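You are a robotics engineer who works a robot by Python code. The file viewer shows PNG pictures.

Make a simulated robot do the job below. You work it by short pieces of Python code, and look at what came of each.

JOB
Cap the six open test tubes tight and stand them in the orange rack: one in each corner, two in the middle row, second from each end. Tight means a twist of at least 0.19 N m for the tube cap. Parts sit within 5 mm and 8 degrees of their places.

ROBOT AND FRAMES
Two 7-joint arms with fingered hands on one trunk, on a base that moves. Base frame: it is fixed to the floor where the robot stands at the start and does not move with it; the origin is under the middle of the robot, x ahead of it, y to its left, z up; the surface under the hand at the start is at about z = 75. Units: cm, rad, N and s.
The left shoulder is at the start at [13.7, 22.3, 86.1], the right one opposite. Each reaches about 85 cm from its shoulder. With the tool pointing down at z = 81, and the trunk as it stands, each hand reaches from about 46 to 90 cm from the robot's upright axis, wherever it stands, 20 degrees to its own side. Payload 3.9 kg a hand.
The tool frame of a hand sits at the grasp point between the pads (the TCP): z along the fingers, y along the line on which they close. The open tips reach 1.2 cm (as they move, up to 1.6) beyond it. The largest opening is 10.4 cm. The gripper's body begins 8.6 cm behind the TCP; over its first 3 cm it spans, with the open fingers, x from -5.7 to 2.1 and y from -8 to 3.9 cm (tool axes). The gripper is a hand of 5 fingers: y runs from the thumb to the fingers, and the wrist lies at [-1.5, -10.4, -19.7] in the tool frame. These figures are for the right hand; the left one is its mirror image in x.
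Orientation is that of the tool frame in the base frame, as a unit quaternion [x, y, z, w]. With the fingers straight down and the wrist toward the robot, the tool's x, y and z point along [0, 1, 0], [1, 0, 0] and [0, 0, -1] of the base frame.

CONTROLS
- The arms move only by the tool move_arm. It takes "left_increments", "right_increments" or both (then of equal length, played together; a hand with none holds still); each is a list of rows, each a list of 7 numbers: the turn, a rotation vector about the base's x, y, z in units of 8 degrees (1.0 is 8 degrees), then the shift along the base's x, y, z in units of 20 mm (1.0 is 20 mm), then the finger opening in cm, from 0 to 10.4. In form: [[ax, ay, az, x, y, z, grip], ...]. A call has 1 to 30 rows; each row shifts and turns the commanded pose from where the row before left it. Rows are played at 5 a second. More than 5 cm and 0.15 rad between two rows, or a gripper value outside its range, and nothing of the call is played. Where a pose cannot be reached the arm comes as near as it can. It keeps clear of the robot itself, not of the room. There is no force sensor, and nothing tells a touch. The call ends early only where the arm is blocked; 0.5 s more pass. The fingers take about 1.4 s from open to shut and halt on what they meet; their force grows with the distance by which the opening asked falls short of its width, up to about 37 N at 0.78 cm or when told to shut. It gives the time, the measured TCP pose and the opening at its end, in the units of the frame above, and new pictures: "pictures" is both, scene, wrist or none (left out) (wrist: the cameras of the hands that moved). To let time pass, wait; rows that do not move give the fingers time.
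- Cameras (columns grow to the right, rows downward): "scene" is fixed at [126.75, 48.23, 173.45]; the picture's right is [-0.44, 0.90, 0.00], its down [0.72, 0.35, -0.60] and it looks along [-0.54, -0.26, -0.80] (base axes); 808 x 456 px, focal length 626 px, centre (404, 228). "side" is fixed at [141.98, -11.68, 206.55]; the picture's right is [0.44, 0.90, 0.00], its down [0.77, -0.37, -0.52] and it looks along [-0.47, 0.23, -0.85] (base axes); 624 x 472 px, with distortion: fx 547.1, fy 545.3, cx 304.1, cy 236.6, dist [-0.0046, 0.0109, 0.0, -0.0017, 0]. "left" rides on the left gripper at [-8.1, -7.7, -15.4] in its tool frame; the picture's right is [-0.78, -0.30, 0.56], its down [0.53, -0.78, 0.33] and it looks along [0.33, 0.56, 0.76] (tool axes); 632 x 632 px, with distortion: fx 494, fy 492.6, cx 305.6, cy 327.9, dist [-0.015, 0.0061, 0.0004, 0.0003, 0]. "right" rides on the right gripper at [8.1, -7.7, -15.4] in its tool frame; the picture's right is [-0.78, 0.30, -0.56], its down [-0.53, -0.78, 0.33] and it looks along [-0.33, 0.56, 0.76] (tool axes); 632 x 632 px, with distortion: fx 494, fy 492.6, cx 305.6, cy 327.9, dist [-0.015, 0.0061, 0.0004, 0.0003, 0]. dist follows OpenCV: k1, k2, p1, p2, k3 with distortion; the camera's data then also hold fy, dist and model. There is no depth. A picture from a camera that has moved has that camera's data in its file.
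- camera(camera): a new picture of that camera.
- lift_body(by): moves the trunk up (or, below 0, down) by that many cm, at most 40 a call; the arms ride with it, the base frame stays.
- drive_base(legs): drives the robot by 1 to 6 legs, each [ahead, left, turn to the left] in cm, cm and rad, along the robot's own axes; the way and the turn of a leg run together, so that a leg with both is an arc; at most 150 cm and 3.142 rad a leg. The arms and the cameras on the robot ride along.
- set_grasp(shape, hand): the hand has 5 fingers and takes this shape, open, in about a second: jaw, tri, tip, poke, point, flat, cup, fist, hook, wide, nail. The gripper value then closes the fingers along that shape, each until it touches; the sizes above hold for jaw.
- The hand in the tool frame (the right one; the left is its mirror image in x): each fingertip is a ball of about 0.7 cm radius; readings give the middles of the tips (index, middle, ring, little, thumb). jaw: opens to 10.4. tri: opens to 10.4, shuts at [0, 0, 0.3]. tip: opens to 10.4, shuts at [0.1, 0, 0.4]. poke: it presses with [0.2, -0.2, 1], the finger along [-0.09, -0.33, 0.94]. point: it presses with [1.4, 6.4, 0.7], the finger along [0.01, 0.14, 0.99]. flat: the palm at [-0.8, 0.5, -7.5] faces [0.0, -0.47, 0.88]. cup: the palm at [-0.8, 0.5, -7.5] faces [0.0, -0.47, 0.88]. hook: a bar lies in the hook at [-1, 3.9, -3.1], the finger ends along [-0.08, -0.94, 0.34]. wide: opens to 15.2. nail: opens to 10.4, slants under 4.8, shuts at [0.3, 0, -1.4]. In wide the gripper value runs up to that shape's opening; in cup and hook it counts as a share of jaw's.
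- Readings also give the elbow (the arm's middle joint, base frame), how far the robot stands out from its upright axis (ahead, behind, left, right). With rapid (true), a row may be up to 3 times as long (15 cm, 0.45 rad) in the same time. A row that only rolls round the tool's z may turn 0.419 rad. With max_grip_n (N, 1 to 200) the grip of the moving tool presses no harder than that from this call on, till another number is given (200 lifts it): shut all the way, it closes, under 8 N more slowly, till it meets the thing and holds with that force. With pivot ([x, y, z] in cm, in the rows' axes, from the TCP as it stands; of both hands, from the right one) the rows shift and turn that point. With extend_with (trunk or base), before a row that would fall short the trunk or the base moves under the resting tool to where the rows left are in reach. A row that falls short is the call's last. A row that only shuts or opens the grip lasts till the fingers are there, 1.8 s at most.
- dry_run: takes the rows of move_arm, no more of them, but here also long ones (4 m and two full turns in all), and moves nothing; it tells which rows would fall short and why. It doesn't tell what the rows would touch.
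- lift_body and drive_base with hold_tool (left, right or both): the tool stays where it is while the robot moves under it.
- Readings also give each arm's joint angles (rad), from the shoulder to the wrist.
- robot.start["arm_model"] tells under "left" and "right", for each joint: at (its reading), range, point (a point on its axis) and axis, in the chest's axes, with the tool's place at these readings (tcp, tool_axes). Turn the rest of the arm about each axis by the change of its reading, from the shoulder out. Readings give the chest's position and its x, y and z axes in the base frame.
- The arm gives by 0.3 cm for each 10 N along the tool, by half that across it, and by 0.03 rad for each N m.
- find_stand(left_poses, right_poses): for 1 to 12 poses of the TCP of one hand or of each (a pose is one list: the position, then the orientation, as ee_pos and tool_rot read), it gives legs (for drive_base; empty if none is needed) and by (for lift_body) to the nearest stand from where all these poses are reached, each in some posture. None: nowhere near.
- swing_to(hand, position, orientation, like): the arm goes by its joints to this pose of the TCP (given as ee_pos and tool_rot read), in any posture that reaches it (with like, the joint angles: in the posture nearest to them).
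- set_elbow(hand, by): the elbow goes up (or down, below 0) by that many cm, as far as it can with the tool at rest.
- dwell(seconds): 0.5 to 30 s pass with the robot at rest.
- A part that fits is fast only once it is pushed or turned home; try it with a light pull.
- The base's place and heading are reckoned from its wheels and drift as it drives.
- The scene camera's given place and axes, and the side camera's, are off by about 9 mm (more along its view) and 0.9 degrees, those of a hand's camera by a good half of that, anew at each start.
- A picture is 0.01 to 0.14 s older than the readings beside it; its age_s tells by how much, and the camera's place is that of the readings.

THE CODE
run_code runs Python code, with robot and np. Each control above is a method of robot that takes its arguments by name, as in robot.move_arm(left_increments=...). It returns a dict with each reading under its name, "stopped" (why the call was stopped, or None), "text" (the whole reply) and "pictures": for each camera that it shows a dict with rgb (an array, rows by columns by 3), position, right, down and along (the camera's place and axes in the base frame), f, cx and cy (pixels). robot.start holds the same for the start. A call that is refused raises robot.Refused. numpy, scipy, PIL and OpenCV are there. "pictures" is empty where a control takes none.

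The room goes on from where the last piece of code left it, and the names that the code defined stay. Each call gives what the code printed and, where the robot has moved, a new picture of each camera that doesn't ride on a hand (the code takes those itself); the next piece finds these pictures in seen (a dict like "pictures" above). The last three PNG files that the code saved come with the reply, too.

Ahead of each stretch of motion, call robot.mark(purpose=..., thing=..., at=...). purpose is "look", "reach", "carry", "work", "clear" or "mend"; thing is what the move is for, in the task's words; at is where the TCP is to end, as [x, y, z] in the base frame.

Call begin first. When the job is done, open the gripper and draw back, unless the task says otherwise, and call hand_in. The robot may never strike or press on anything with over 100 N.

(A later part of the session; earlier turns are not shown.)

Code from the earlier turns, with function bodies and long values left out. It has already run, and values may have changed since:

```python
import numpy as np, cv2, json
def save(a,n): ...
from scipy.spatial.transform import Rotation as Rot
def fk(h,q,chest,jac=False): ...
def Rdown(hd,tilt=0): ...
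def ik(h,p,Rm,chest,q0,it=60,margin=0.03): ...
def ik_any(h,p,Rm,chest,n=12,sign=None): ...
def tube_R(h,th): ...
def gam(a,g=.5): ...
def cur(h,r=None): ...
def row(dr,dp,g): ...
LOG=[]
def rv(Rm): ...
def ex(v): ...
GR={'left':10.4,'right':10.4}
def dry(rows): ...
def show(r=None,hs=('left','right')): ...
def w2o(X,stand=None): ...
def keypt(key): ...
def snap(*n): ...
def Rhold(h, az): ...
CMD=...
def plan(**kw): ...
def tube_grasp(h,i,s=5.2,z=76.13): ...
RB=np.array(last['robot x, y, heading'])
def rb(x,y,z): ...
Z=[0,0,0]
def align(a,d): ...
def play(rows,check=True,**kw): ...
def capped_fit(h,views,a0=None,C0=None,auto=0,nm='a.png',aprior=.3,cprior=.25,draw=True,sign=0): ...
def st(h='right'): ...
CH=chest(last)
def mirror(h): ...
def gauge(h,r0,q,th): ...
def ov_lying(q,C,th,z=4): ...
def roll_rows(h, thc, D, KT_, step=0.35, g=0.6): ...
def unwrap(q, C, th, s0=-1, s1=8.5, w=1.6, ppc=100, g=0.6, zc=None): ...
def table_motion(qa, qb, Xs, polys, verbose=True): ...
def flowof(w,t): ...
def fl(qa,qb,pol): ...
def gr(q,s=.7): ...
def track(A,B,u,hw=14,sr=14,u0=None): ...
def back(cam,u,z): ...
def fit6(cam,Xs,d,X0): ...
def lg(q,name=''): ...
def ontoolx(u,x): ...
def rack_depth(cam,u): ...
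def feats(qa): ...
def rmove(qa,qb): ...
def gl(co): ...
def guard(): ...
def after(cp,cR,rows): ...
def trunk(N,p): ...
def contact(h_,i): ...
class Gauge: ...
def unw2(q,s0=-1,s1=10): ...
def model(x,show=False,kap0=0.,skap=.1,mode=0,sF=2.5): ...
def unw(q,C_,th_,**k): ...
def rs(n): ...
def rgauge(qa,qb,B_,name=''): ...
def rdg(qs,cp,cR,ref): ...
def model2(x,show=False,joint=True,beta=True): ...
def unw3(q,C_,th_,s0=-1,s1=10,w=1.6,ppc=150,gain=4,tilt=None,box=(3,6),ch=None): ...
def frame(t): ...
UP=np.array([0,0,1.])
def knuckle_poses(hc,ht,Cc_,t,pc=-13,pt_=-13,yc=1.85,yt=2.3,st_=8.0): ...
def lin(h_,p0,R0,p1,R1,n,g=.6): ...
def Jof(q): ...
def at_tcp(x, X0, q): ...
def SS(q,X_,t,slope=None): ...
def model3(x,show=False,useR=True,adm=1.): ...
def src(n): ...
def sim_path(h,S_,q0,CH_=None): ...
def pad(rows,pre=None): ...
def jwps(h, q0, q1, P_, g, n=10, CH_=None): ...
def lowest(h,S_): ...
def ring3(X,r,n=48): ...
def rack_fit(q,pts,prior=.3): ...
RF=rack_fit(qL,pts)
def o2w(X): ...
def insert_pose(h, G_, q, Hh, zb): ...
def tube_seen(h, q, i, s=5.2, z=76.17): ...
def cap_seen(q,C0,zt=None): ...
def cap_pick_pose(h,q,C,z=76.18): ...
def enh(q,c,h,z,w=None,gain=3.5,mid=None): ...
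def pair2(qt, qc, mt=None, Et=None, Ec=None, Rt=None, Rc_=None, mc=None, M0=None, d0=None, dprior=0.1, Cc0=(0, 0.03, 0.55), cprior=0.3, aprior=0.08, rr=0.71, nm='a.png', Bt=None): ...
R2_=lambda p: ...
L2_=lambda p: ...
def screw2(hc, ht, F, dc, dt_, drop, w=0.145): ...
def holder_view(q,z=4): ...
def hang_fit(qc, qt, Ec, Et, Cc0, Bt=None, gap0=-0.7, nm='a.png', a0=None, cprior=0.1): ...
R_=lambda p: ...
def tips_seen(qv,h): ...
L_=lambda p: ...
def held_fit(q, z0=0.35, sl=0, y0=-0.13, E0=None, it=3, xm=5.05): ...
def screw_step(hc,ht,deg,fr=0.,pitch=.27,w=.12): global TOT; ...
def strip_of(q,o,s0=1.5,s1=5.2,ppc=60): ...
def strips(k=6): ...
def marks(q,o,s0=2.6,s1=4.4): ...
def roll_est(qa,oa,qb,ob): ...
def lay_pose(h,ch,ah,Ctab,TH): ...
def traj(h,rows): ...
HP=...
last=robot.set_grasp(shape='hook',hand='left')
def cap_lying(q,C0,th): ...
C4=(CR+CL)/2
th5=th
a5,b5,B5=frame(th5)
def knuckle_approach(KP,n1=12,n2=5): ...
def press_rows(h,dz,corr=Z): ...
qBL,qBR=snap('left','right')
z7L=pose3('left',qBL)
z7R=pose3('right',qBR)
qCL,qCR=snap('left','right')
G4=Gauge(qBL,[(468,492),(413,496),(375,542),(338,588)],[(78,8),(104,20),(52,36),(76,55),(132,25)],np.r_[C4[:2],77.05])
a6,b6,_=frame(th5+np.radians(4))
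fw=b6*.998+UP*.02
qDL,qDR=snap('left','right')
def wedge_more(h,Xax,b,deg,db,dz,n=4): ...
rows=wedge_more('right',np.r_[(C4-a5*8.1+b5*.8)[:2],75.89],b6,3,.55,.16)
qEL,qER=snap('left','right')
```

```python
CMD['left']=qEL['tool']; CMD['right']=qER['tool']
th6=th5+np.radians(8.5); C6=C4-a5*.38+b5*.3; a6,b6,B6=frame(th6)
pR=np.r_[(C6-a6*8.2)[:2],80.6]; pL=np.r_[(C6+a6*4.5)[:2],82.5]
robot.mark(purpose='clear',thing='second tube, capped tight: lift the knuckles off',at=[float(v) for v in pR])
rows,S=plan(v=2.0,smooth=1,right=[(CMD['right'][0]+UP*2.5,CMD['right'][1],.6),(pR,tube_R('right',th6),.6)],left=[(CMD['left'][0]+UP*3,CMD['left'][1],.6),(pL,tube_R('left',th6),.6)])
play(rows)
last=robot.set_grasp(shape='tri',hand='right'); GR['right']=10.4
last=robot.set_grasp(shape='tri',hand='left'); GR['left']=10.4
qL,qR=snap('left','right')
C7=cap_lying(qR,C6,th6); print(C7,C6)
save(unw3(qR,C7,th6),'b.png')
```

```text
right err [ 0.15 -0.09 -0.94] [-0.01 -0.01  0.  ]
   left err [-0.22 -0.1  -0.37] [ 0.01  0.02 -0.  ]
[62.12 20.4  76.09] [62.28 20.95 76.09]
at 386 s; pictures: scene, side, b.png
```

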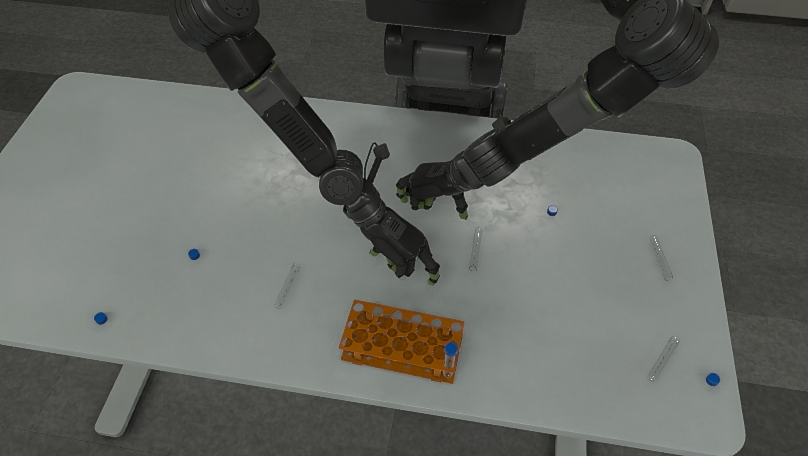

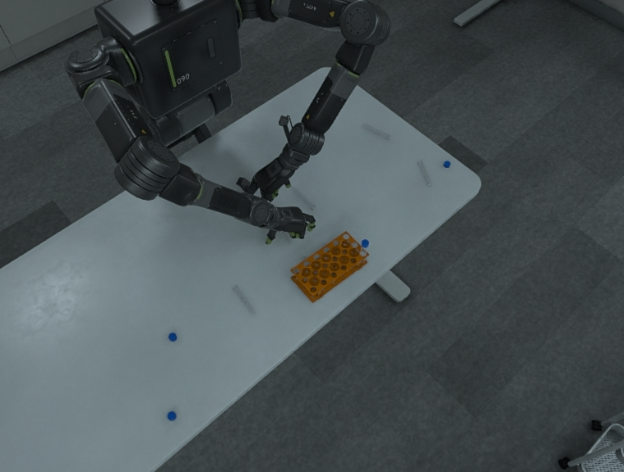

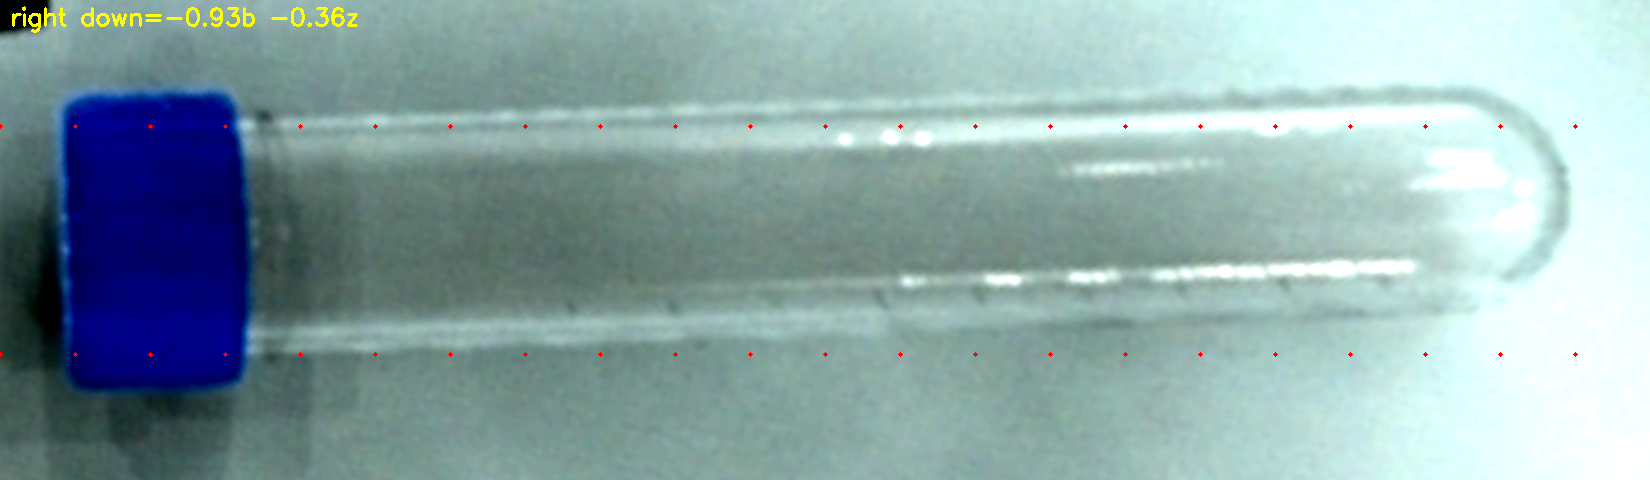

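```python
CMD['left']=qL['tool']; CMD['right']=qR['tool']
th7=th6+np.radians(1.9); a7,b7,B7=frame(th7)
Rg=tube_R('right',th7); pg=np.r_[(C7-a7*5.0)[:2],76.27]+Rg[:,1]*.08
robot.mark(purpose='reach',thing='second tube, capped tight',at=[float(v) for v in pg])
r1,S=plan(v=.9,smooth=1,right=[(pg+UP*2.2,Rg,3.2),(pg,Rg,3.2)])
r2,S=plan(v=2.4,left=[(CMD['left'][0]+[-1,2,6],CMD['left'][1],3.3),(rb(34.5,8,95),Rdown(RB[2]-np.radians(50)),3.3)])
rows=pad({**r1,**r2}); print(len(r1['right']),len(r2['left']))
for h_ in rows: rows[h_]=[r[:6]+[3.2 if h_=='right' else 3.3] for r in rows[h_]]
play(rows,free=False); st('right')
qR=snap('right'); o=held_fit(qR,z0=.35); print(o['z'],o['sl'],qR['tool'][0],CMD['right'][0])
C8=cap_lying(qR,C7,th7); print('cap in hand',qR['tool'][1].T@(C8-qR['tool'][0]))
save(np.hstack([o['im'],cv2.resize(unw3(qR,C8,th7),(1100,320))[np.r_[np.arange(320),np.zeros(320,int)]]]),'a.png')
```

```text
9 12
   right err [-0.2  -0.06  0.01] [-0.01 -0.01 -0.01]
   left err [-0.05  0.13 -0.03] [ 0. -0.  0.]
   right w 3.01 I [0.87, 2.32, 0.39] M [-0.85, 2.28, 0.32] T [-0.01, -2.41, 0.33]
0.5806355899072773 0.014181111576056598 [66.89 20.49 76.3 ] [67.12 20.52 76.27]
cap in hand [ 4.86 -0.04  0.18]
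at 392 s; pictures: scene, side, a.png
```

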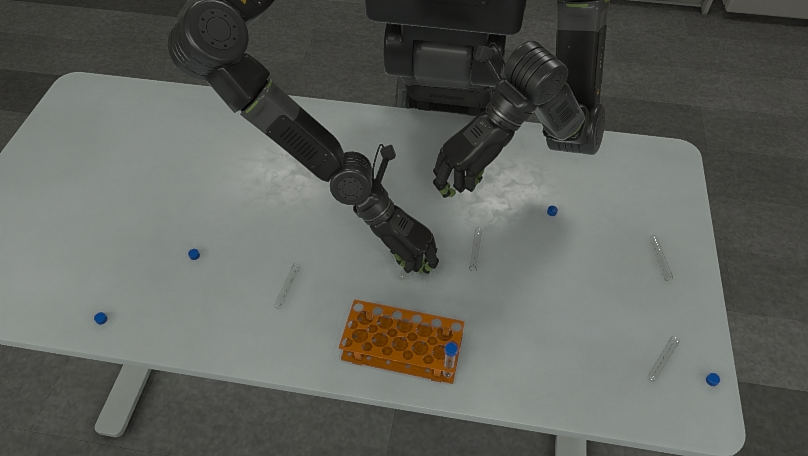

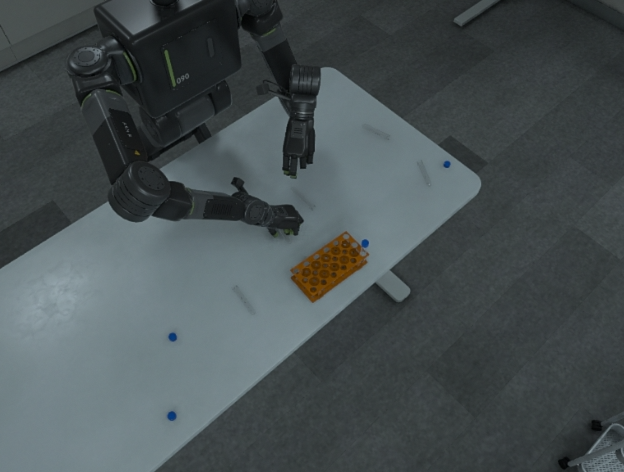

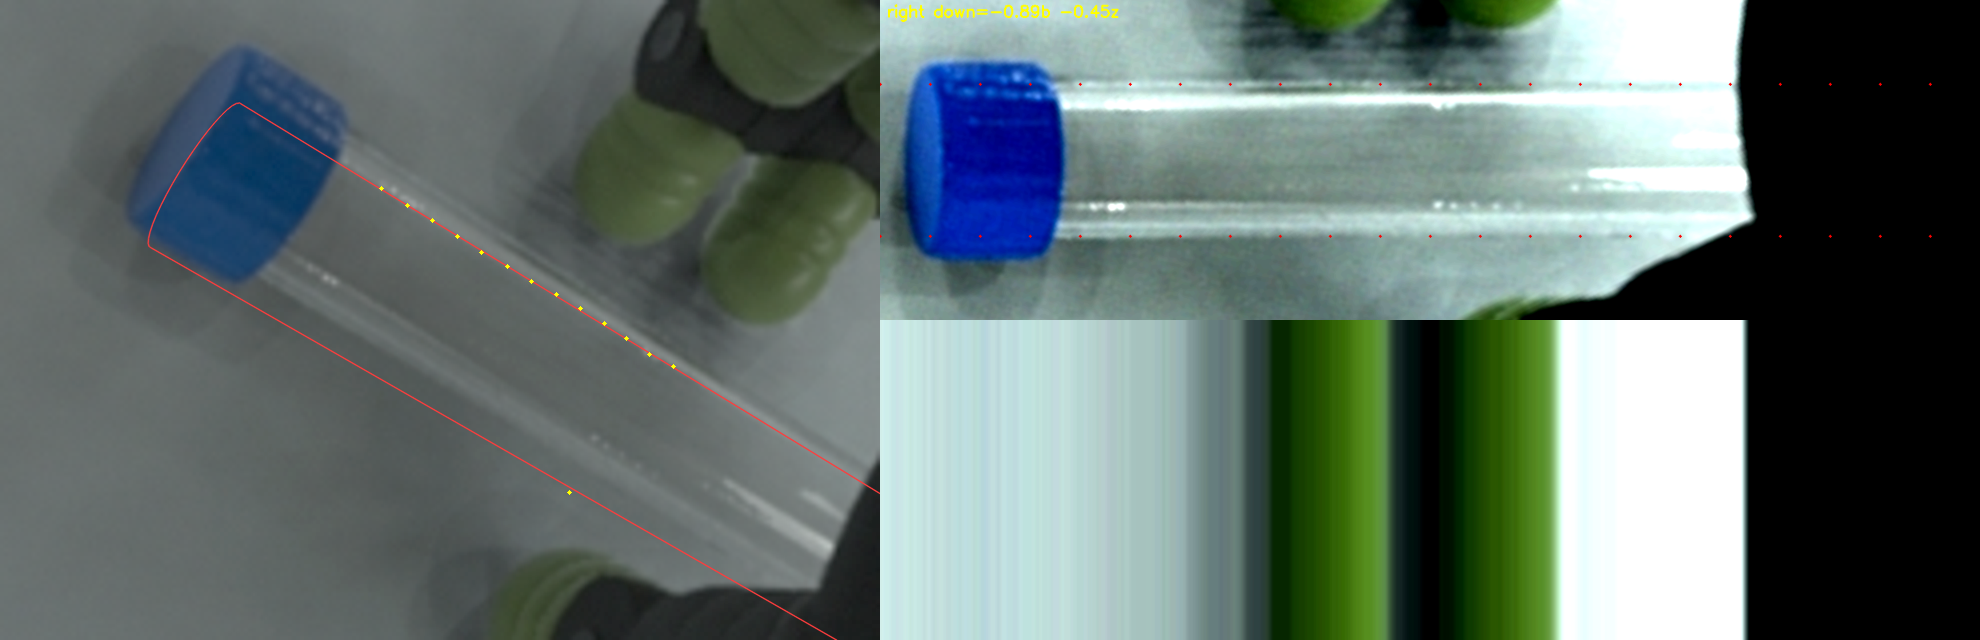

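```python
show(hs=('left',))
play({'right':[row(Z,Z,0)]},free=False,max_grip_n=8); last=robot.dwell(seconds=.5)
play({'right':[row(Z,[0,0,z],0) for z in(.3,.6,.8,.8)]}); st('right')
qR=snap('right')
G=capped_fit('right',[(qR,None)],a0=[-1,0,0],C0=[4.86,-.08,.25],cprior=.15,aprior=.05,auto=0)
Wp=rb(36,2,86.5); Rh=Rhold('right',RB[2]+np.radians(45)); p,Rm=CMD['right']
rows,S=plan(right=[(p+[-1.5,-.5,4.0],Rm,0),(Wp,Rh,0)],left=[(rb(36.2,2.6,95.6),Rdown(RB[2]-np.radians(45)),3.3)],smooth=2); print(len(rows['left']),dry(rows))
```

```text
t 391.8 stopped None chest [27.24, 9.71, 121.13]
left [60.82 26.86 94.97] x [0.57 0.82 0.  ] z [ 0.  0. -1.] hd -35.0 w 3.05 
   q [0.335, 0.168, -0.328, 2.33, -2.545, 1.899, 3.007] elb [35.47, 40.37, 90.95] 
   tips [[-0.9, 2.31, 0.34], [0.86, 2.38, 0.36], [2.49, -0.71, -5.48], [3.67, -0.78, -6.18], [-0.03, -2.48, 0.27]]
   right err [-0.14  0.03  0.11] [-0.01 -0.01 -0.01]
   right err [-0.05  0.07  0.03] [0. 0. 0.]
   right w 0.9 I [0.9, 1.2, 0.57] M [-0.8, 1.34, 0.42] T [-0.03, -1.39, 0.26]
cap in hand [ 4.85 -0.3   0.28] axis in hand [-1.    0.07  0.03] sd [0.03 0.07 0.13 0.02 0.02] 
  C [62.19 20.23 78.53] a [-1.   -0.08  0.03] (88.2 deg off vertical) bottom [71.56 20.95 78.23] off [0.44] cost 3.5/85
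18 every row is in reach
at 395 s; pictures: scene, side, a.png
```

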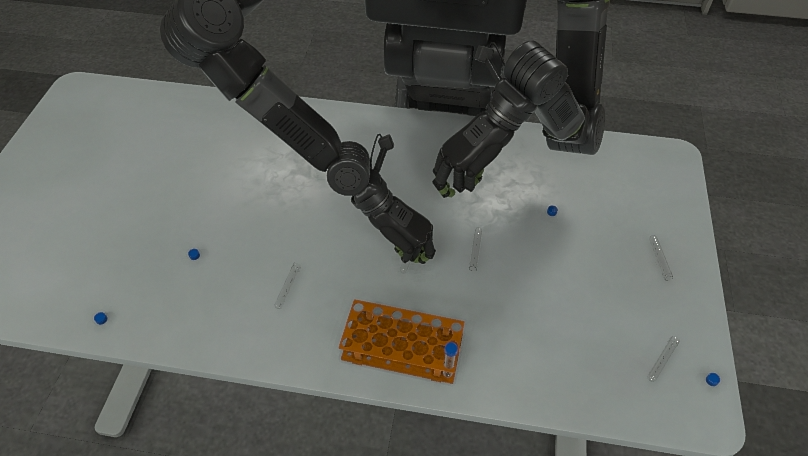

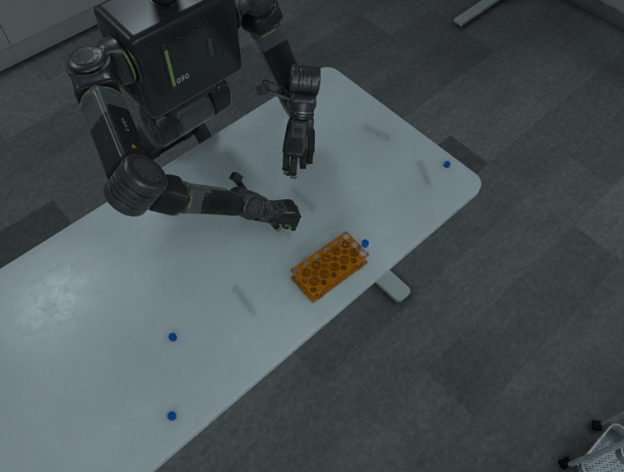

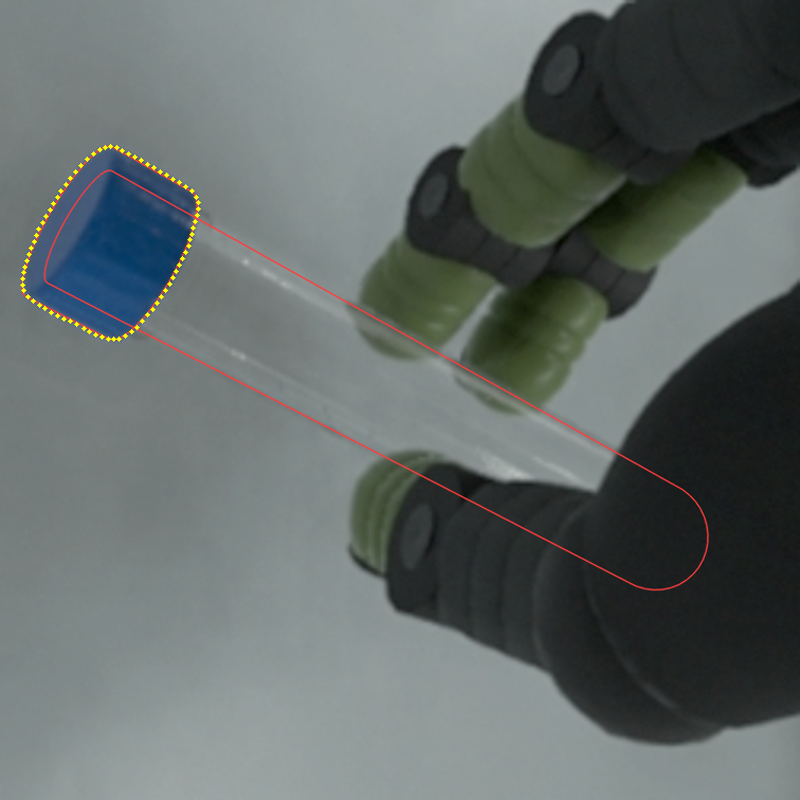

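```python
qk=np.array([1.499,.684,-2.213,1.819,-.6,.586,1.398])
def sweep(h,p,q,hds):
    o=[]
    for hd in hds:
        q,ok=ik(h,p,Rdown(RB[2]+np.radians(hd)),CH,q); o.append((hd,ok,q.copy(),fk(h,q,CH)[2][3][2]))
    return o
for nm,p in(('hand',rb(36,2,92.3)),('hole50',np.r_[w2o(keypt(('H',5,0)))[:2],85.4]),('hole41',np.r_[w2o(keypt(('H',4,1)))[:2],85.4]),('hole11',np.r_[w2o(keypt(('H',1,1)))[:2],85.4]),('C1',np.r_[w2o(keypt(('C',1)))[:2],76.2]),('C5',np.r_[w2o(keypt(('C',5)))[:2],76.2])):
    q,ok=ik('left',p,Rdown(RB[2]-np.radians(140)),CH,[1.6,.4,-2.2,1.6,-.7,1.1,1.1]); print(nm)
    for hd,ok,q_,ez in sweep('left',p,q,range(-140,-59,10))[::2]: print('  ',hd,ok,np.round(q_,2),round(ez))
```

```text
hand
   -140 True [ 1.79  0.32 -2.15  1.59 -0.61  1.01  1.46] 126
   -120 True [ 1.85  0.39 -2.22  1.73 -0.6   0.73  1.72] 128
   -100 True [ 1.96  0.4  -2.35  1.88 -0.6   0.41  2.01] 131
   -80 True [ 2.1   0.3  -2.54  2.02 -0.64  0.05  2.41] 135
   -60 False [ 2.1   0.32 -2.54  1.99 -0.93  0.06  2.97] 135
hole50
   -140 False [ 1.37 -0.05 -2.13  0.13 -0.57  1.72  0.82] 113
   -120 False [ 1.34 -0.03 -2.08  0.06 -0.51  1.65  1.07] 112
   -100 False [ 1.32 -0.01 -2.04  0.06 -0.46  1.54  1.33] 112
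   -80 False [ 1.32  0.01 -2.03  0.06 -0.44  1.43  1.6 ] 111
   -60 False [ 1.32  0.   -2.06  0.06 -0.46  1.31  1.9 ] 111
hole41
   -140 False [ 1.31 -0.21 -2.13  0.06 -0.57  1.76  0.79] 111
   -120 False [ 1.37 -0.06 -2.08  0.13 -0.5   1.53  1.12] 113
   -100 False [ 1.34 -0.06 -2.05  0.06 -0.46  1.44  1.37] 112
   -80 False [ 1.33 -0.05 -2.05  0.06 -0.45  1.32  1.64] 112
   -60 False [ 1.33 -0.07 -2.08  0.06 -0.47  1.19  1.97] 112
hole11
   -140 False [ 1.35 -0.29 -2.22  0.06 -0.42  1.61  0.96] 113
   -120 False [ 1.4  -0.19 -2.21  0.21 -0.36  1.36  1.25] 114
   -100 False [ 1.34 -0.23 -2.21  0.06 -0.33  1.31  1.5 ] 112
   -80 False [ 1.34 -0.23 -2.22  0.06 -0.34  1.18  1.79] 112
   -60 False [ 1.34 -0.26 -2.28  0.06 -0.39  1.06  2.15] 112
C1
   -140 True [ 1.6   0.94 -2.53  1.91 -1.    0.76  1.09] 120
   -120 True [ 1.6   1.06 -2.54  1.95 -0.96  0.61  1.25] 120
   -100 True [ 1.58  1.19 -2.54  2.01 -1.    0.43  1.48] 119
   -80 True [ 1.54  1.29 -2.54  2.09 -1.27  0.22  1.94] 119
   -60 True [ 0.5   1.44 -1.46  2.17 -2.22  0.27  2.97] 116
C5
   -140 False [ 1.4   0.64 -2.54  0.46 -0.37  1.39  0.2 ] 114
   -120 False [ 1.39  0.69 -2.54  0.46 -0.19  1.33  0.43] 114
   -100 False [ 1.37  0.73 -2.54  0.46 -0.02  1.25  0.66] 114
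   -80 False [ 1.35  0.76 -2.54  0.46  0.13  1.15  0.88] 114
   -60 False [ 1.25  0.74 -2.54  0.31  0.29  1.12  1.12] 111
at 395 s; pictures: none, as the robot has not moved
```

```python
pL,RL=CMD['left']; pH=rb(36.2,2.6,96.0); RH=Rdown(RB[2]-np.radians(45))
q0=np.array(last['left_joint angles']); 
def test_branch(wp,h='left'):
    r,S=plan(**{h:wp}); n=len(r[h]); ext=[row([0,0,np.radians(30)],Z,3.3)]*3
    rr=np.array(r[h]); k=int(np.ceil(n/26)); o=[]
    for i in range(0,n,k):
        Rm=np.eye(3)
        for x in rr[i:i+k]: Rm=ex(x[:3]*np.radians(8))@Rm
        o.append(row(rv(Rm),rr[i:i+k,3:6].sum(0)*2,3.3))
    t=robot.dry_run(**{h+'_increments':o+ext})['text']; return n,len(o),t.split('\n')[0][:170],r,S
for seed in([1.6,.55,-1.91,2.18,.83,-.98,1.09],[1.9,.5,-2.3,2.18,.5,-.6,1.4]):
    q1,ok=ik('left',pH,RH,CH,seed)
    W=jwps('left',q0,q1,[pL,pL+[-2,3,2],pH],3.3,n=12); print(np.round(q1,2),[int(np.degrees(np.linalg.norm(rv(w[1]@RH.T)))) for w in W])
    print(test_branch([w[:3] for w in W[:-1]]+[(pH,RH,3.3)])[:3])
    print(np.round([fk('left',q0*(1-t)+q1*t,CH)[0] for t in np.linspace(0,1,7)],0).tolist())
for hd in(-75,-85):
  for ax in([1,0,0],[-1,0,0],[0,1,0],[0,-1,0]):
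    Rm_=Rdown(RB[2]+np.radians(hd)); R2_=Rdown(RB[2]+np.radians(hd+15))@ex(np.array(ax)*.25)
    print(hd,ax,test_branch([(pL,Rm_,3.3),(pL*.6+pH*.4,Rm_@ex(np.array(ax)*.25),3.3),(pL*.3+pH*.7,R2_,3.3),(pH,RH,3.3)])[:3])
```

```text
[ 1.68  0.64 -1.86  2.24  0.91 -0.94  1.06] [24, 38, 45, 47, 46, 45, 44, 42, 37, 29, 16, 0]
(20, 20, 'left hand would fall short: row 21, 22, 23 (row 21: joint 5, 7 at its end (1 is at the shoulder); short by 0.1 cm and 0.489 rad; another posture of the arm reaches the la')
[[61.0, 26.0, 95.0], [59.0, 12.0, 104.0], [50.0, 4.0, 113.0], [47.0, 2.0, 120.0], [54.0, 1.0, 119.0], [64.0, 6.0, 108.0], [64.0, 22.0, 96.0]]
[ 2.07  0.45 -2.3   2.24  0.8  -0.62  1.45] [23, 38, 45, 46, 45, 43, 42, 41, 37, 27, 13, 0]
(20, 20, 'left hand would fall short: row 21, 22, 23 (row 21: joint 5, 7 at its end (1 is at the shoulder); short by 0.1 cm and 0.489 rad; another posture of the arm reaches the la')
[[61.0, 26.0, 95.0], [58.0, 11.0, 104.0], [46.0, 3.0, 110.0], [40.0, 1.0, 113.0], [44.0, -1.0, 112.0], [55.0, 3.0, 104.0], [64.0, 22.0, 96.0]]
-75 [1, 0, 0] (11, 11, 'left hand would fall short: row 7, 8, 12, 13, 14 (row 7: joint 6, 7 at its end (1 is at the shoulder); short by 0.5 cm and 0.07 rad; another posture of the arm reaches th')
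-75 [-1, 0, 0] (11, 11, 'left hand would fall short: row 12, 13, 14 (row 12: joint 5, 7 at its end (1 is at the shoulder); short by 0.1 cm and 0.489 rad; another posture of the arm reaches the la')
-75 [0, 1, 0] (11, 11, 'left hand would fall short: row 12, 13, 14 (row 12: joint 5, 7 at its end (1 is at the shoulder); short by 0.1 cm and 0.489 rad; another posture of the arm reaches the la')
-75 [0, -1, 0] (11, 11, 'left hand would fall short: row 12, 13, 14 (row 12: joint 5, 7 at its end (1 is at the shoulder); short by 0.1 cm and 0.489 rad; another posture of the arm reaches the la')
-85 [1, 0, 0] (13, 13, 'left hand would fall short: row 14, 15, 16 (row 14: joint 5, 7 at its end (1 is at the shoulder); short by 0.1 cm and 0.489 rad; another posture of the arm reaches the la')
-85 [-1, 0, 0] (13, 13, 'left hand would fall short: row 14, 15, 16 (row 14: joint 5, 7 at its end (1 is at the shoulder); short by 0.1 cm and 0.489 rad; another posture of the arm reaches the la')
-85 [0, 1, 0] (13, 13, 'left hand would fall short: row 14, 15, 16 (row 14: joint 5, 7 at its end (1 is at the shoulder); short by 0.1 cm and 0.489 rad; another posture of the arm reaches the la')
-85 [0, -1, 0] (13, 13, 'left hand would fall short: row 14, 15, 16 (row 14: joint 5, 7 at its end (1 is at the shoulder); short by 0.1 cm and 0.489 rad; another posture of the arm reaches the la')
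at 395 s; pictures: scene, side
```

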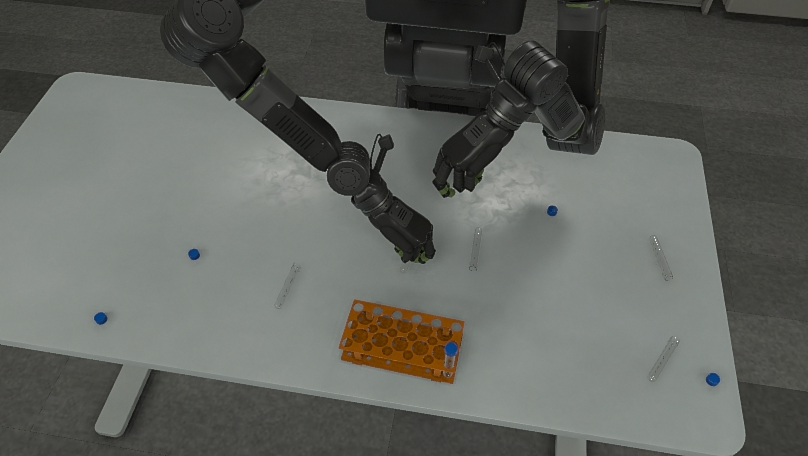

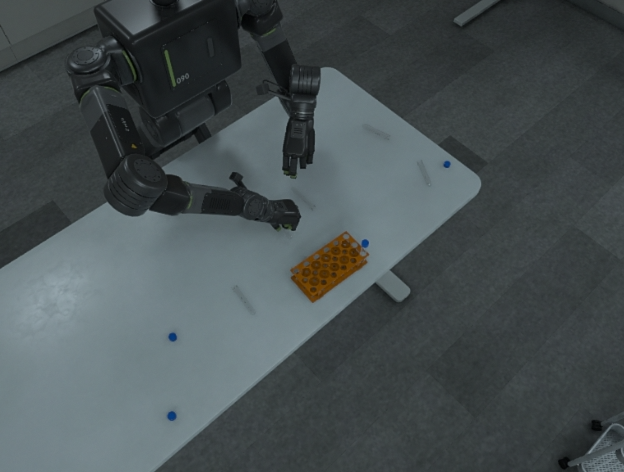

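```python
pS=rb(35,6,97.5); q1,ok=ik('left',pS,RH,CH,[1.6,.55,-1.91,2.18,.83,-.98,1.09]); print(q1,ok)
robot.mark(purpose='reach',thing='cap of the second tube (left wrist into the posture for the rack)',at=[float(v) for v in pS])
try:
    last=robot.swing_to(hand='left',position=[float(v) for v in pS],orientation=[float(v) for v in Rot.from_matrix(RH).as_quat()],like=[float(v) for v in q1])
    LOG.append({a:b for a,b in last.items() if a!='pictures'}); print(last['text'][:200]); show()
    qL,qR=snap('left','right'); CMD['left']=qL['tool']
    save(np.hstack([gam(qL['rgb'],.7),gam(qR['rgb'],.7)]),'a.png')
except robot.Refused as e: print('refused',e)
```

```text
[ 1.73  0.77 -1.88  2.32  0.96 -0.92  1.  ] True
time: 399.7
left_ee_pos: [61.83, 24.92, 97.5]
left_tool_rot: [0.867, 0.499, 0.0, 0.002]
left_grip_width: 3.05
left_shape: tri
left_fingertips: [[-0.9, 2.31, 0.34], [0.86, 2.38, 0.36], [2.49, -0.71, -5
t 399.7 stopped None chest [27.19, 9.9, 121.28]
left [61.83 24.92 97.5 ] x [ 0.5   0.86 -0.  ] z [ 0. -0. -1.] hd -30.2 w 3.05 
   q [1.656, 0.773, -1.806, 2.33, 0.944, -0.972, 0.977] elb [43.24, 59.72, 122.61] 
   tips [[-0.9, 2.31, 0.34], [0.86, 2.38, 0.36], [2.49, -0.71, -5.48], [3.67, -0.78, -6.18], [-0.03, -2.48, 0.27]]
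right [67.1  20.64 78.8 ] x [-1.   -0.01  0.  ] z [-0.  0. -1.] hd 90.6 w 0.9 
   q [1.587, 0.335, -2.351, 1.721, -2.18, 0.176, -2.585] elb [69.47, -11.42, 119.81] 
   tips [[0.87, 1.05, 0.4], [-0.91, 1.27, 0.47], [-2.48, -0.44, -6.52], [-3.72, -0.54, -7.14], [-0.03, -1.39, 0.26]]
at 400 s; pictures: scene, side, a.png
```

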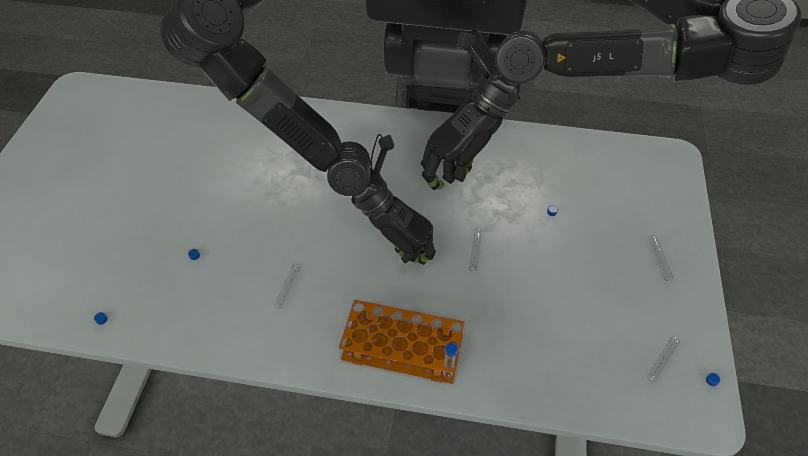

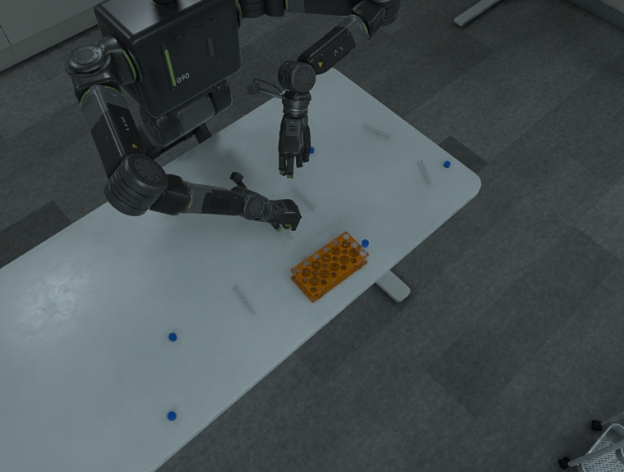

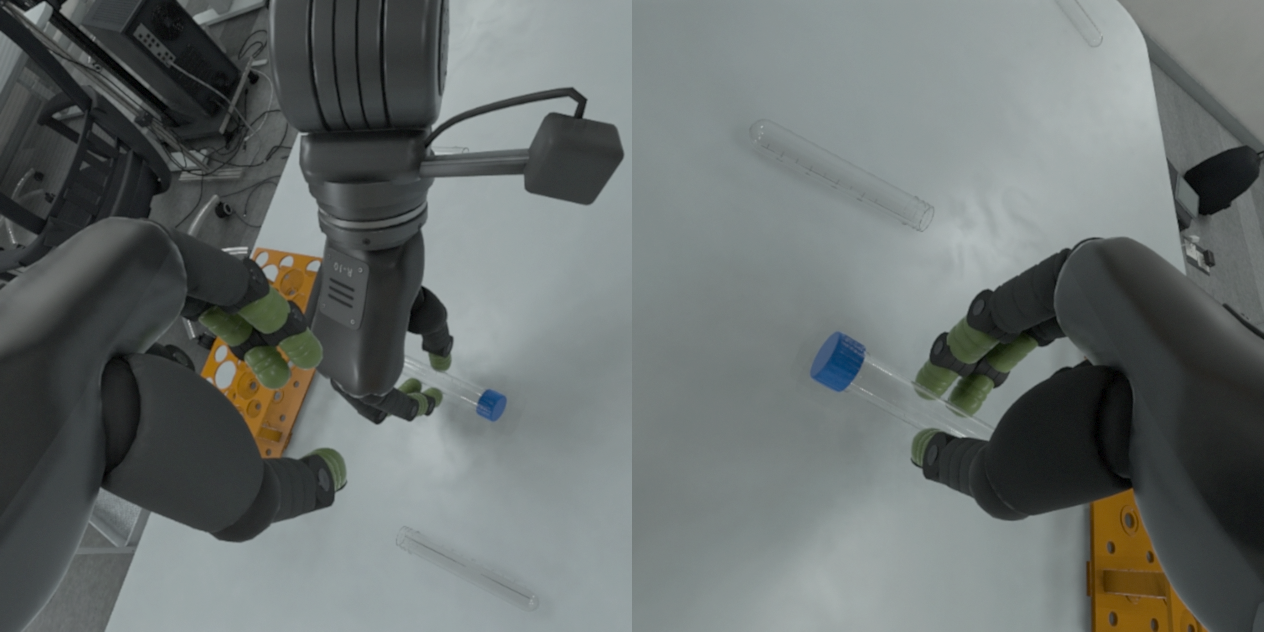

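```python
p,Rm=CMD['right']
robot.mark(purpose='carry',thing='second tube, upright to hand it over',at=[float(v) for v in Wp])
Cg=Wp+Rh@np.array([4.85,-.2,.35])
rows,S=plan(right=[(p+[-1.5,-.5,4.0],Rm,0),(Wp,Rh,0)],left=[(np.r_[(Cg[:2]+CMD['left'][0][:2])/2,97.3],RH,3.3),(Cg+[0,0,3.4],RH,3.3)],smooth=2); print(len(rows['left']))
gaps=[min(np.linalg.norm(pl+Rl@(x*mirror('left'))-(pr+Rr@np.array([4.85,0,.3]))) for x in HP) for (pl,Rl),(pr,Rr) in zip(traj('left',rows),traj('right',rows))]; print(np.round(gaps,1))
play(rows); qL,qR=snap('left','right'); st('right'); o=held_fit(qR); print(o['z'],o['sl'],last['right_joint angles'])
G=capped_fit('right',[(qR,None),(qL,None)],a0=[-1,0,0],C0=[4.85,-.2,.35],cprior=.3,aprior=.08,auto=2)
```

```text
18
[18.8 17.3 14.7 13.9 13.1 12.3 11.6 10.7  9.8  8.9  8.   7.2  6.5  5.8  5.2  4.7  4.3  3.9  3.8]
   right err [ 0.01 -0.07  0.03] [-0.01  0.   -0.  ]
   left err [-0.01 -0.09 -0.  ] [ 0.  0. -0.]
   right w 1.02 I [0.87, 1.05, 0.4] M [-0.85, 1.25, 0.27] T [0.07, -1.48, 0.34]
0.10375954669618039 0.11182342610213192 [0.415, 0.714, -1.393, 1.815, -1.646, -0.545, -2.442]
cap in hand [ 4.92 -0.34  0.17] axis in hand [-1.    0.05  0.02] sd [0.03 0.05 0.11 0.   0.01] 
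  C [63.53 21.36 91.44] a [-0.04 -0.02  1.  ] (2.7 deg off vertical) bottom [63.95 21.51 82.05] off [ 0.02 -0.1  -0.09  0.22 -0.1 ] cost 13.0/176
at 404 s; pictures: scene, side, a.png
```

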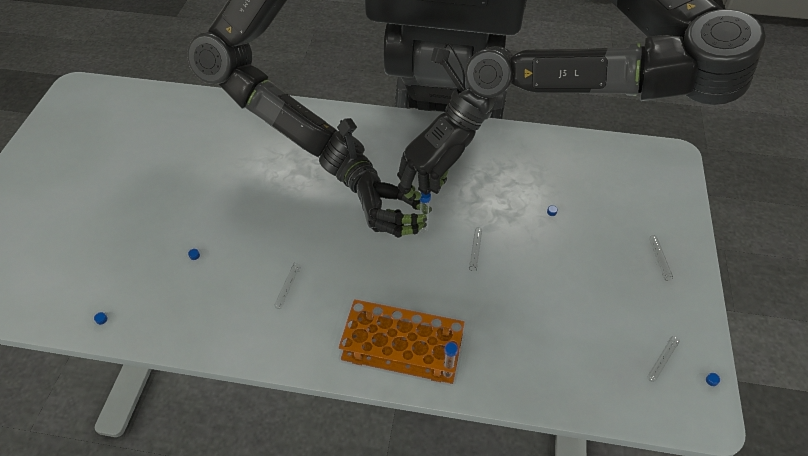

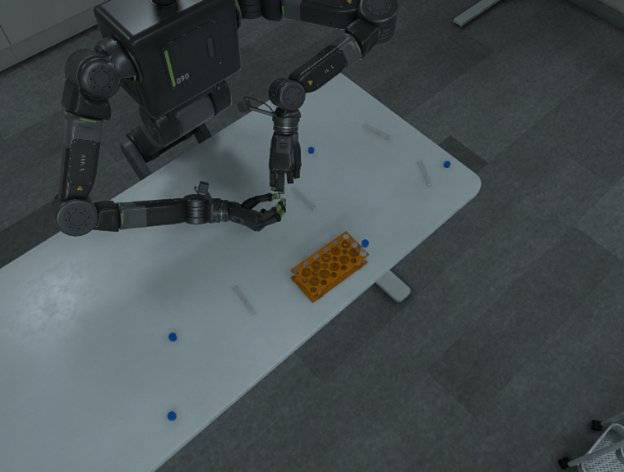

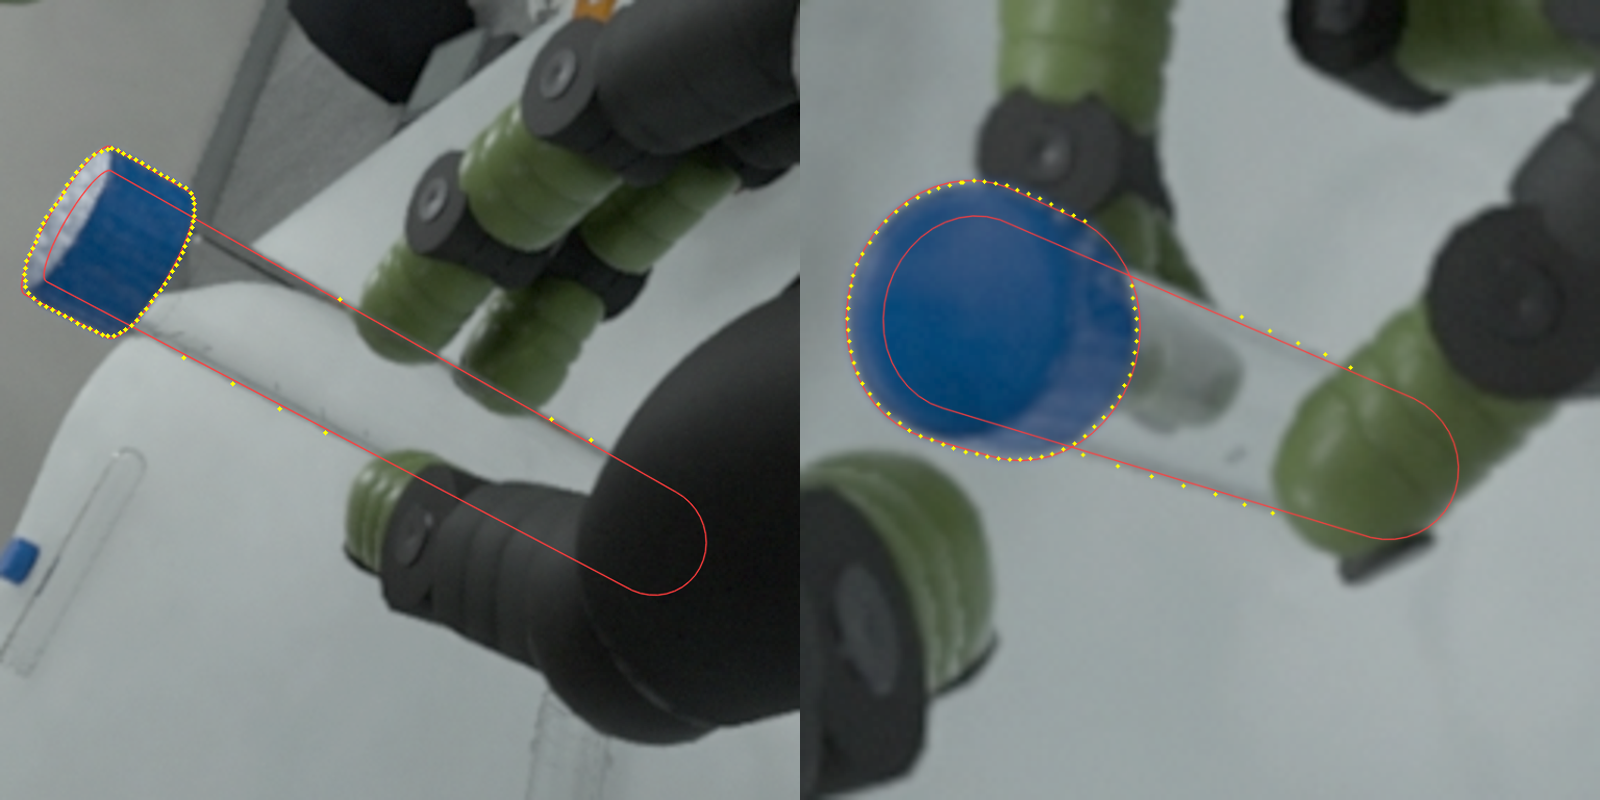

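```python
def take_cap(hc,ht,G,qc,N=15):
    global last
    pl,Rl=CMD[hc]; R2=align(-Rl[:,2],G['a'])@Rl
    tp=pl+(G['C']-R2@np.array([0,.06,.4])-(qc['tool'][0]+G['off']))
    robot.mark(purpose='reach',thing='cap of the capped test tube',at=[float(v) for v in tp])
    rows,S=plan(v=1.1,smooth=1,**{hc:[(tp+G['a']*1.8,R2,3.2),(tp,R2,3.0)]}); play(rows,free=False)
    qc,qt=snap(hc,ht); G2=capped_fit(ht,[(qt,None),(qc,None)],a0=G['ah'],C0=G['Cc'],cprior=.15,aprior=.05,auto=1)
    p_,R_=qc['tool']; c=R_.T@(G2['C']-p_-G2['off']); print('cap in the taking hand',c,R_.T@G2['a']); return c
c=take_cap('left','right',G,qL)
if abs(c[0])<.25 and abs(c[1]-.06)<.22 and .15<c[2]<.72:
    play({'left':[row(Z,Z,0)]},free=False,max_grip_n=15); last=robot.dwell(seconds=.5); st('left'); st('right')
    qL,qR=snap('left','right')
    GL=capped_fit('left',[(qL,None),(qR,None)],a0=[0,0,1],C0=[0,.1,.45],cprior=.3,aprior=.08,auto=1)
```

```text
left err [-0.05 -0.1   0.12] [ 0. -0. -0.]
cap in hand [ 4.91 -0.34  0.17] axis in hand [-1.    0.05  0.02] sd [0.02 0.05 0.09 0.   0.  ] 
  C [63.51 21.37 91.39] a [-0.05 -0.02  1.  ] (2.8 deg off vertical) bottom [63.94 21.54 82.  ] off [-0.02 -0.13 -0.17 -0.13 -0.12] cost 18.8/190
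cap in the taking hand [ 0.04 -0.    0.48] [ 0. -0. -1.]
   left err [-0.03 -0.13  0.08] [ 0. -0. -0.]
   left w 1.21 I [-0.86, 1.04, 0.41] M [0.89, 1.33, 0.23] T [0.02, -1.39, 0.3]
   right w 1.01 I [0.78, 1.1, 0.34] M [-1.0, 1.3, 0.34] T [0.07, -1.48, 0.34]
cap in hand [0.09 0.09 0.43] axis in hand [-0.01 -0.02  1.  ] sd [0.06 0.06 0.11 0.01 0.  ] 
  C [63.65 21.46 91.57] a [-0.02 -0.02  1.  ] (1.8 deg off vertical) bottom [63.84 21.68 82.18] off [ 0.01  0.11  0.19 -0.24 -0.19] cost 19.5/108
at 407 s; pictures: scene, side, a.png
```

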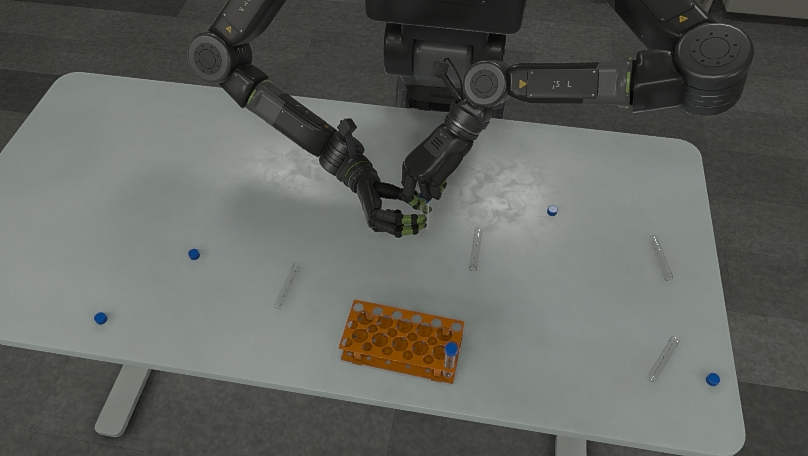

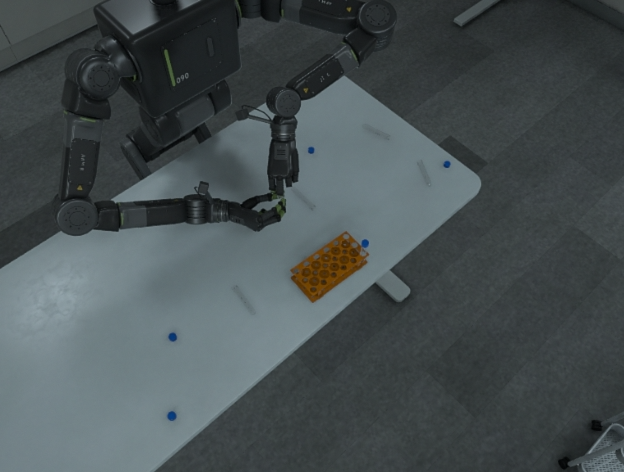

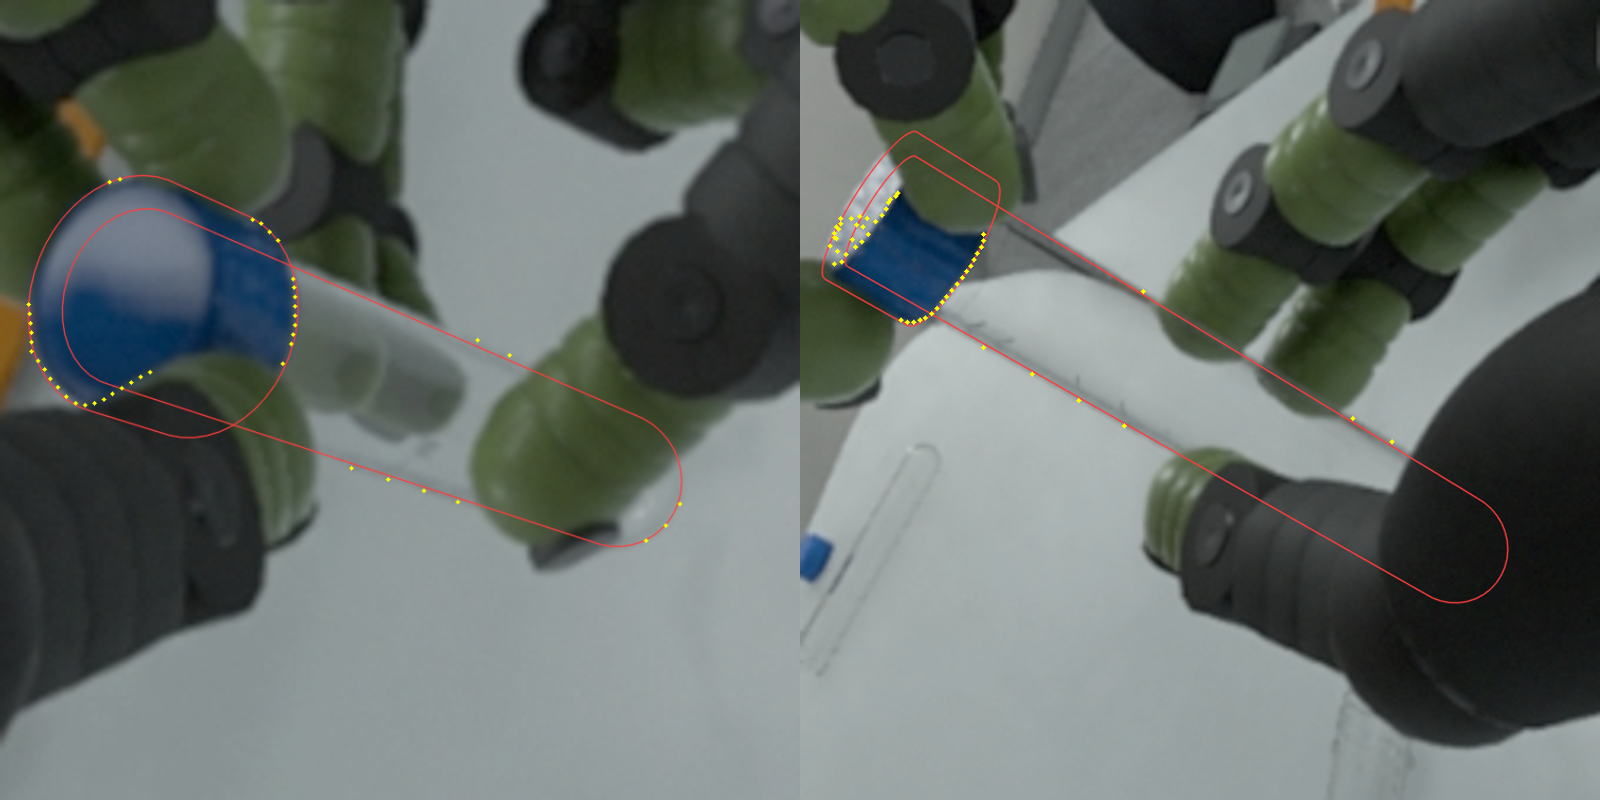

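```python
C2=w2o(keypt(('C',2))); pr,Rr=CMD['right']; p1=pr-Rr[:,2]*5.5
q0,_=ik('right',p1,Rr,CH,last['right_joint angles'])
H50=RF(('H',5,0)); pl,Rl=CMD['left']
Rl2=align(Rl@GL['ah']*-1,UP*1.)@Rl; tl=H50+[0,0,1.2]-Rl2@GL['Bh']
r2,_=plan(v=2.4,left=[(tl,Rl2,0)])
CAND={}
for hd in(-15,0,15,30):
    Rc=Rdown(RB[2]+np.radians(hd)); pc=np.r_[C2[:2],76.2]
    q1,ok=ik('right',pc+UP*6,Rc,CH,[1.3,.5,-1.9,1.5,-2.3,.9,-1.8]); 
    W=jwps('right',q0,q1,[p1,np.r_[(p1[:2]+pc[:2])/2+[-3,-2],87.5],pc+UP*6],3.3)
    r1,S=plan(start={'right':(p1,Rr)},right=[w[:3] for w in W[:-1]]+[(pc+UP*6,Rc,3.3),(pc+UP*2.6,Rc,3.3)])
    r1['right']=[row(Z,(p1-pr)*f,4.2) for f in(.25,.4,.35)]+r1['right']
    CAND[hd]=pad({**r1,**r2},{'left':3}); print(hd,ok,np.round(q1,2),len(r1['right']),round(lowest('right',S['right'][:-3]),1),dry(CAND[hd])[:160])
# the left hand's pose on the third tube
pg,Rg=tube_grasp('left',2,z=76.17); print(pg,[np.round(q,2).tolist() for q in ik_any('left',pg,Rg,CH,10)][:5])
for i,j in[(0,0),(0,2),(1,1),(4,1)]:
    for h in('left','right'):
        p=np.r_[RF(('H',i,j))[:2],85.3]; print(i,j,h,[hd for hd in range(-90,91,15) if ik_any(h,p,Rdown(RB[2]+np.radians(hd)),CH,3)])
```

```text
-15 True [ 1.4   1.29 -1.97  1.84 -2.58  0.75 -1.74] 18 80.1 every row is in reach
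0 True [ 1.45  1.32 -2.04  1.79 -2.44  0.53 -2.09] 18 80.1 every row is in reach
15 True [ 1.6   1.31 -2.21  1.71 -2.02  0.33 -2.67] 18 80.1 every row is in reach
30 False [ 1.83  1.23 -2.54  1.7  -1.82  0.18 -2.97] 19 80.1 right hand would fall short: row 16, 17, 18 (row 16: joint 3 at its end (1 is at the shoulder); short by 2.5 cm and 0.122 rad; another posture of the arm reache
[58.74 30.48 76.17] []
0 0 left [-90, -75, -60, -45, -30, -15, 0, 15, 30, 45, 60]
0 0 right [-90, -75, -60, -45, -30, -15, 0, 15, 30, 45]
0 2 left [-75, -60, -45, -30, -15, 0, 15, 30]
0 2 right [-75, -60, -45, -30, -15, 0, 15, 30, 75, 90]
1 1 left [-90, -75, -60, -45, -30, -15, 0, 15, 30, 45, 60]
1 1 right [-90, -75, -60, -45, -30, -15, 0, 15, 30, 45]
4 1 left [-90, -75, -60, -45, -30, -15, 0, 15, 30, 45, 60, 75, 90]
4 1 right [-45, -30, -15, 0, 15, 30, 45, 90]
at 407 s; pictures: scene, side
```

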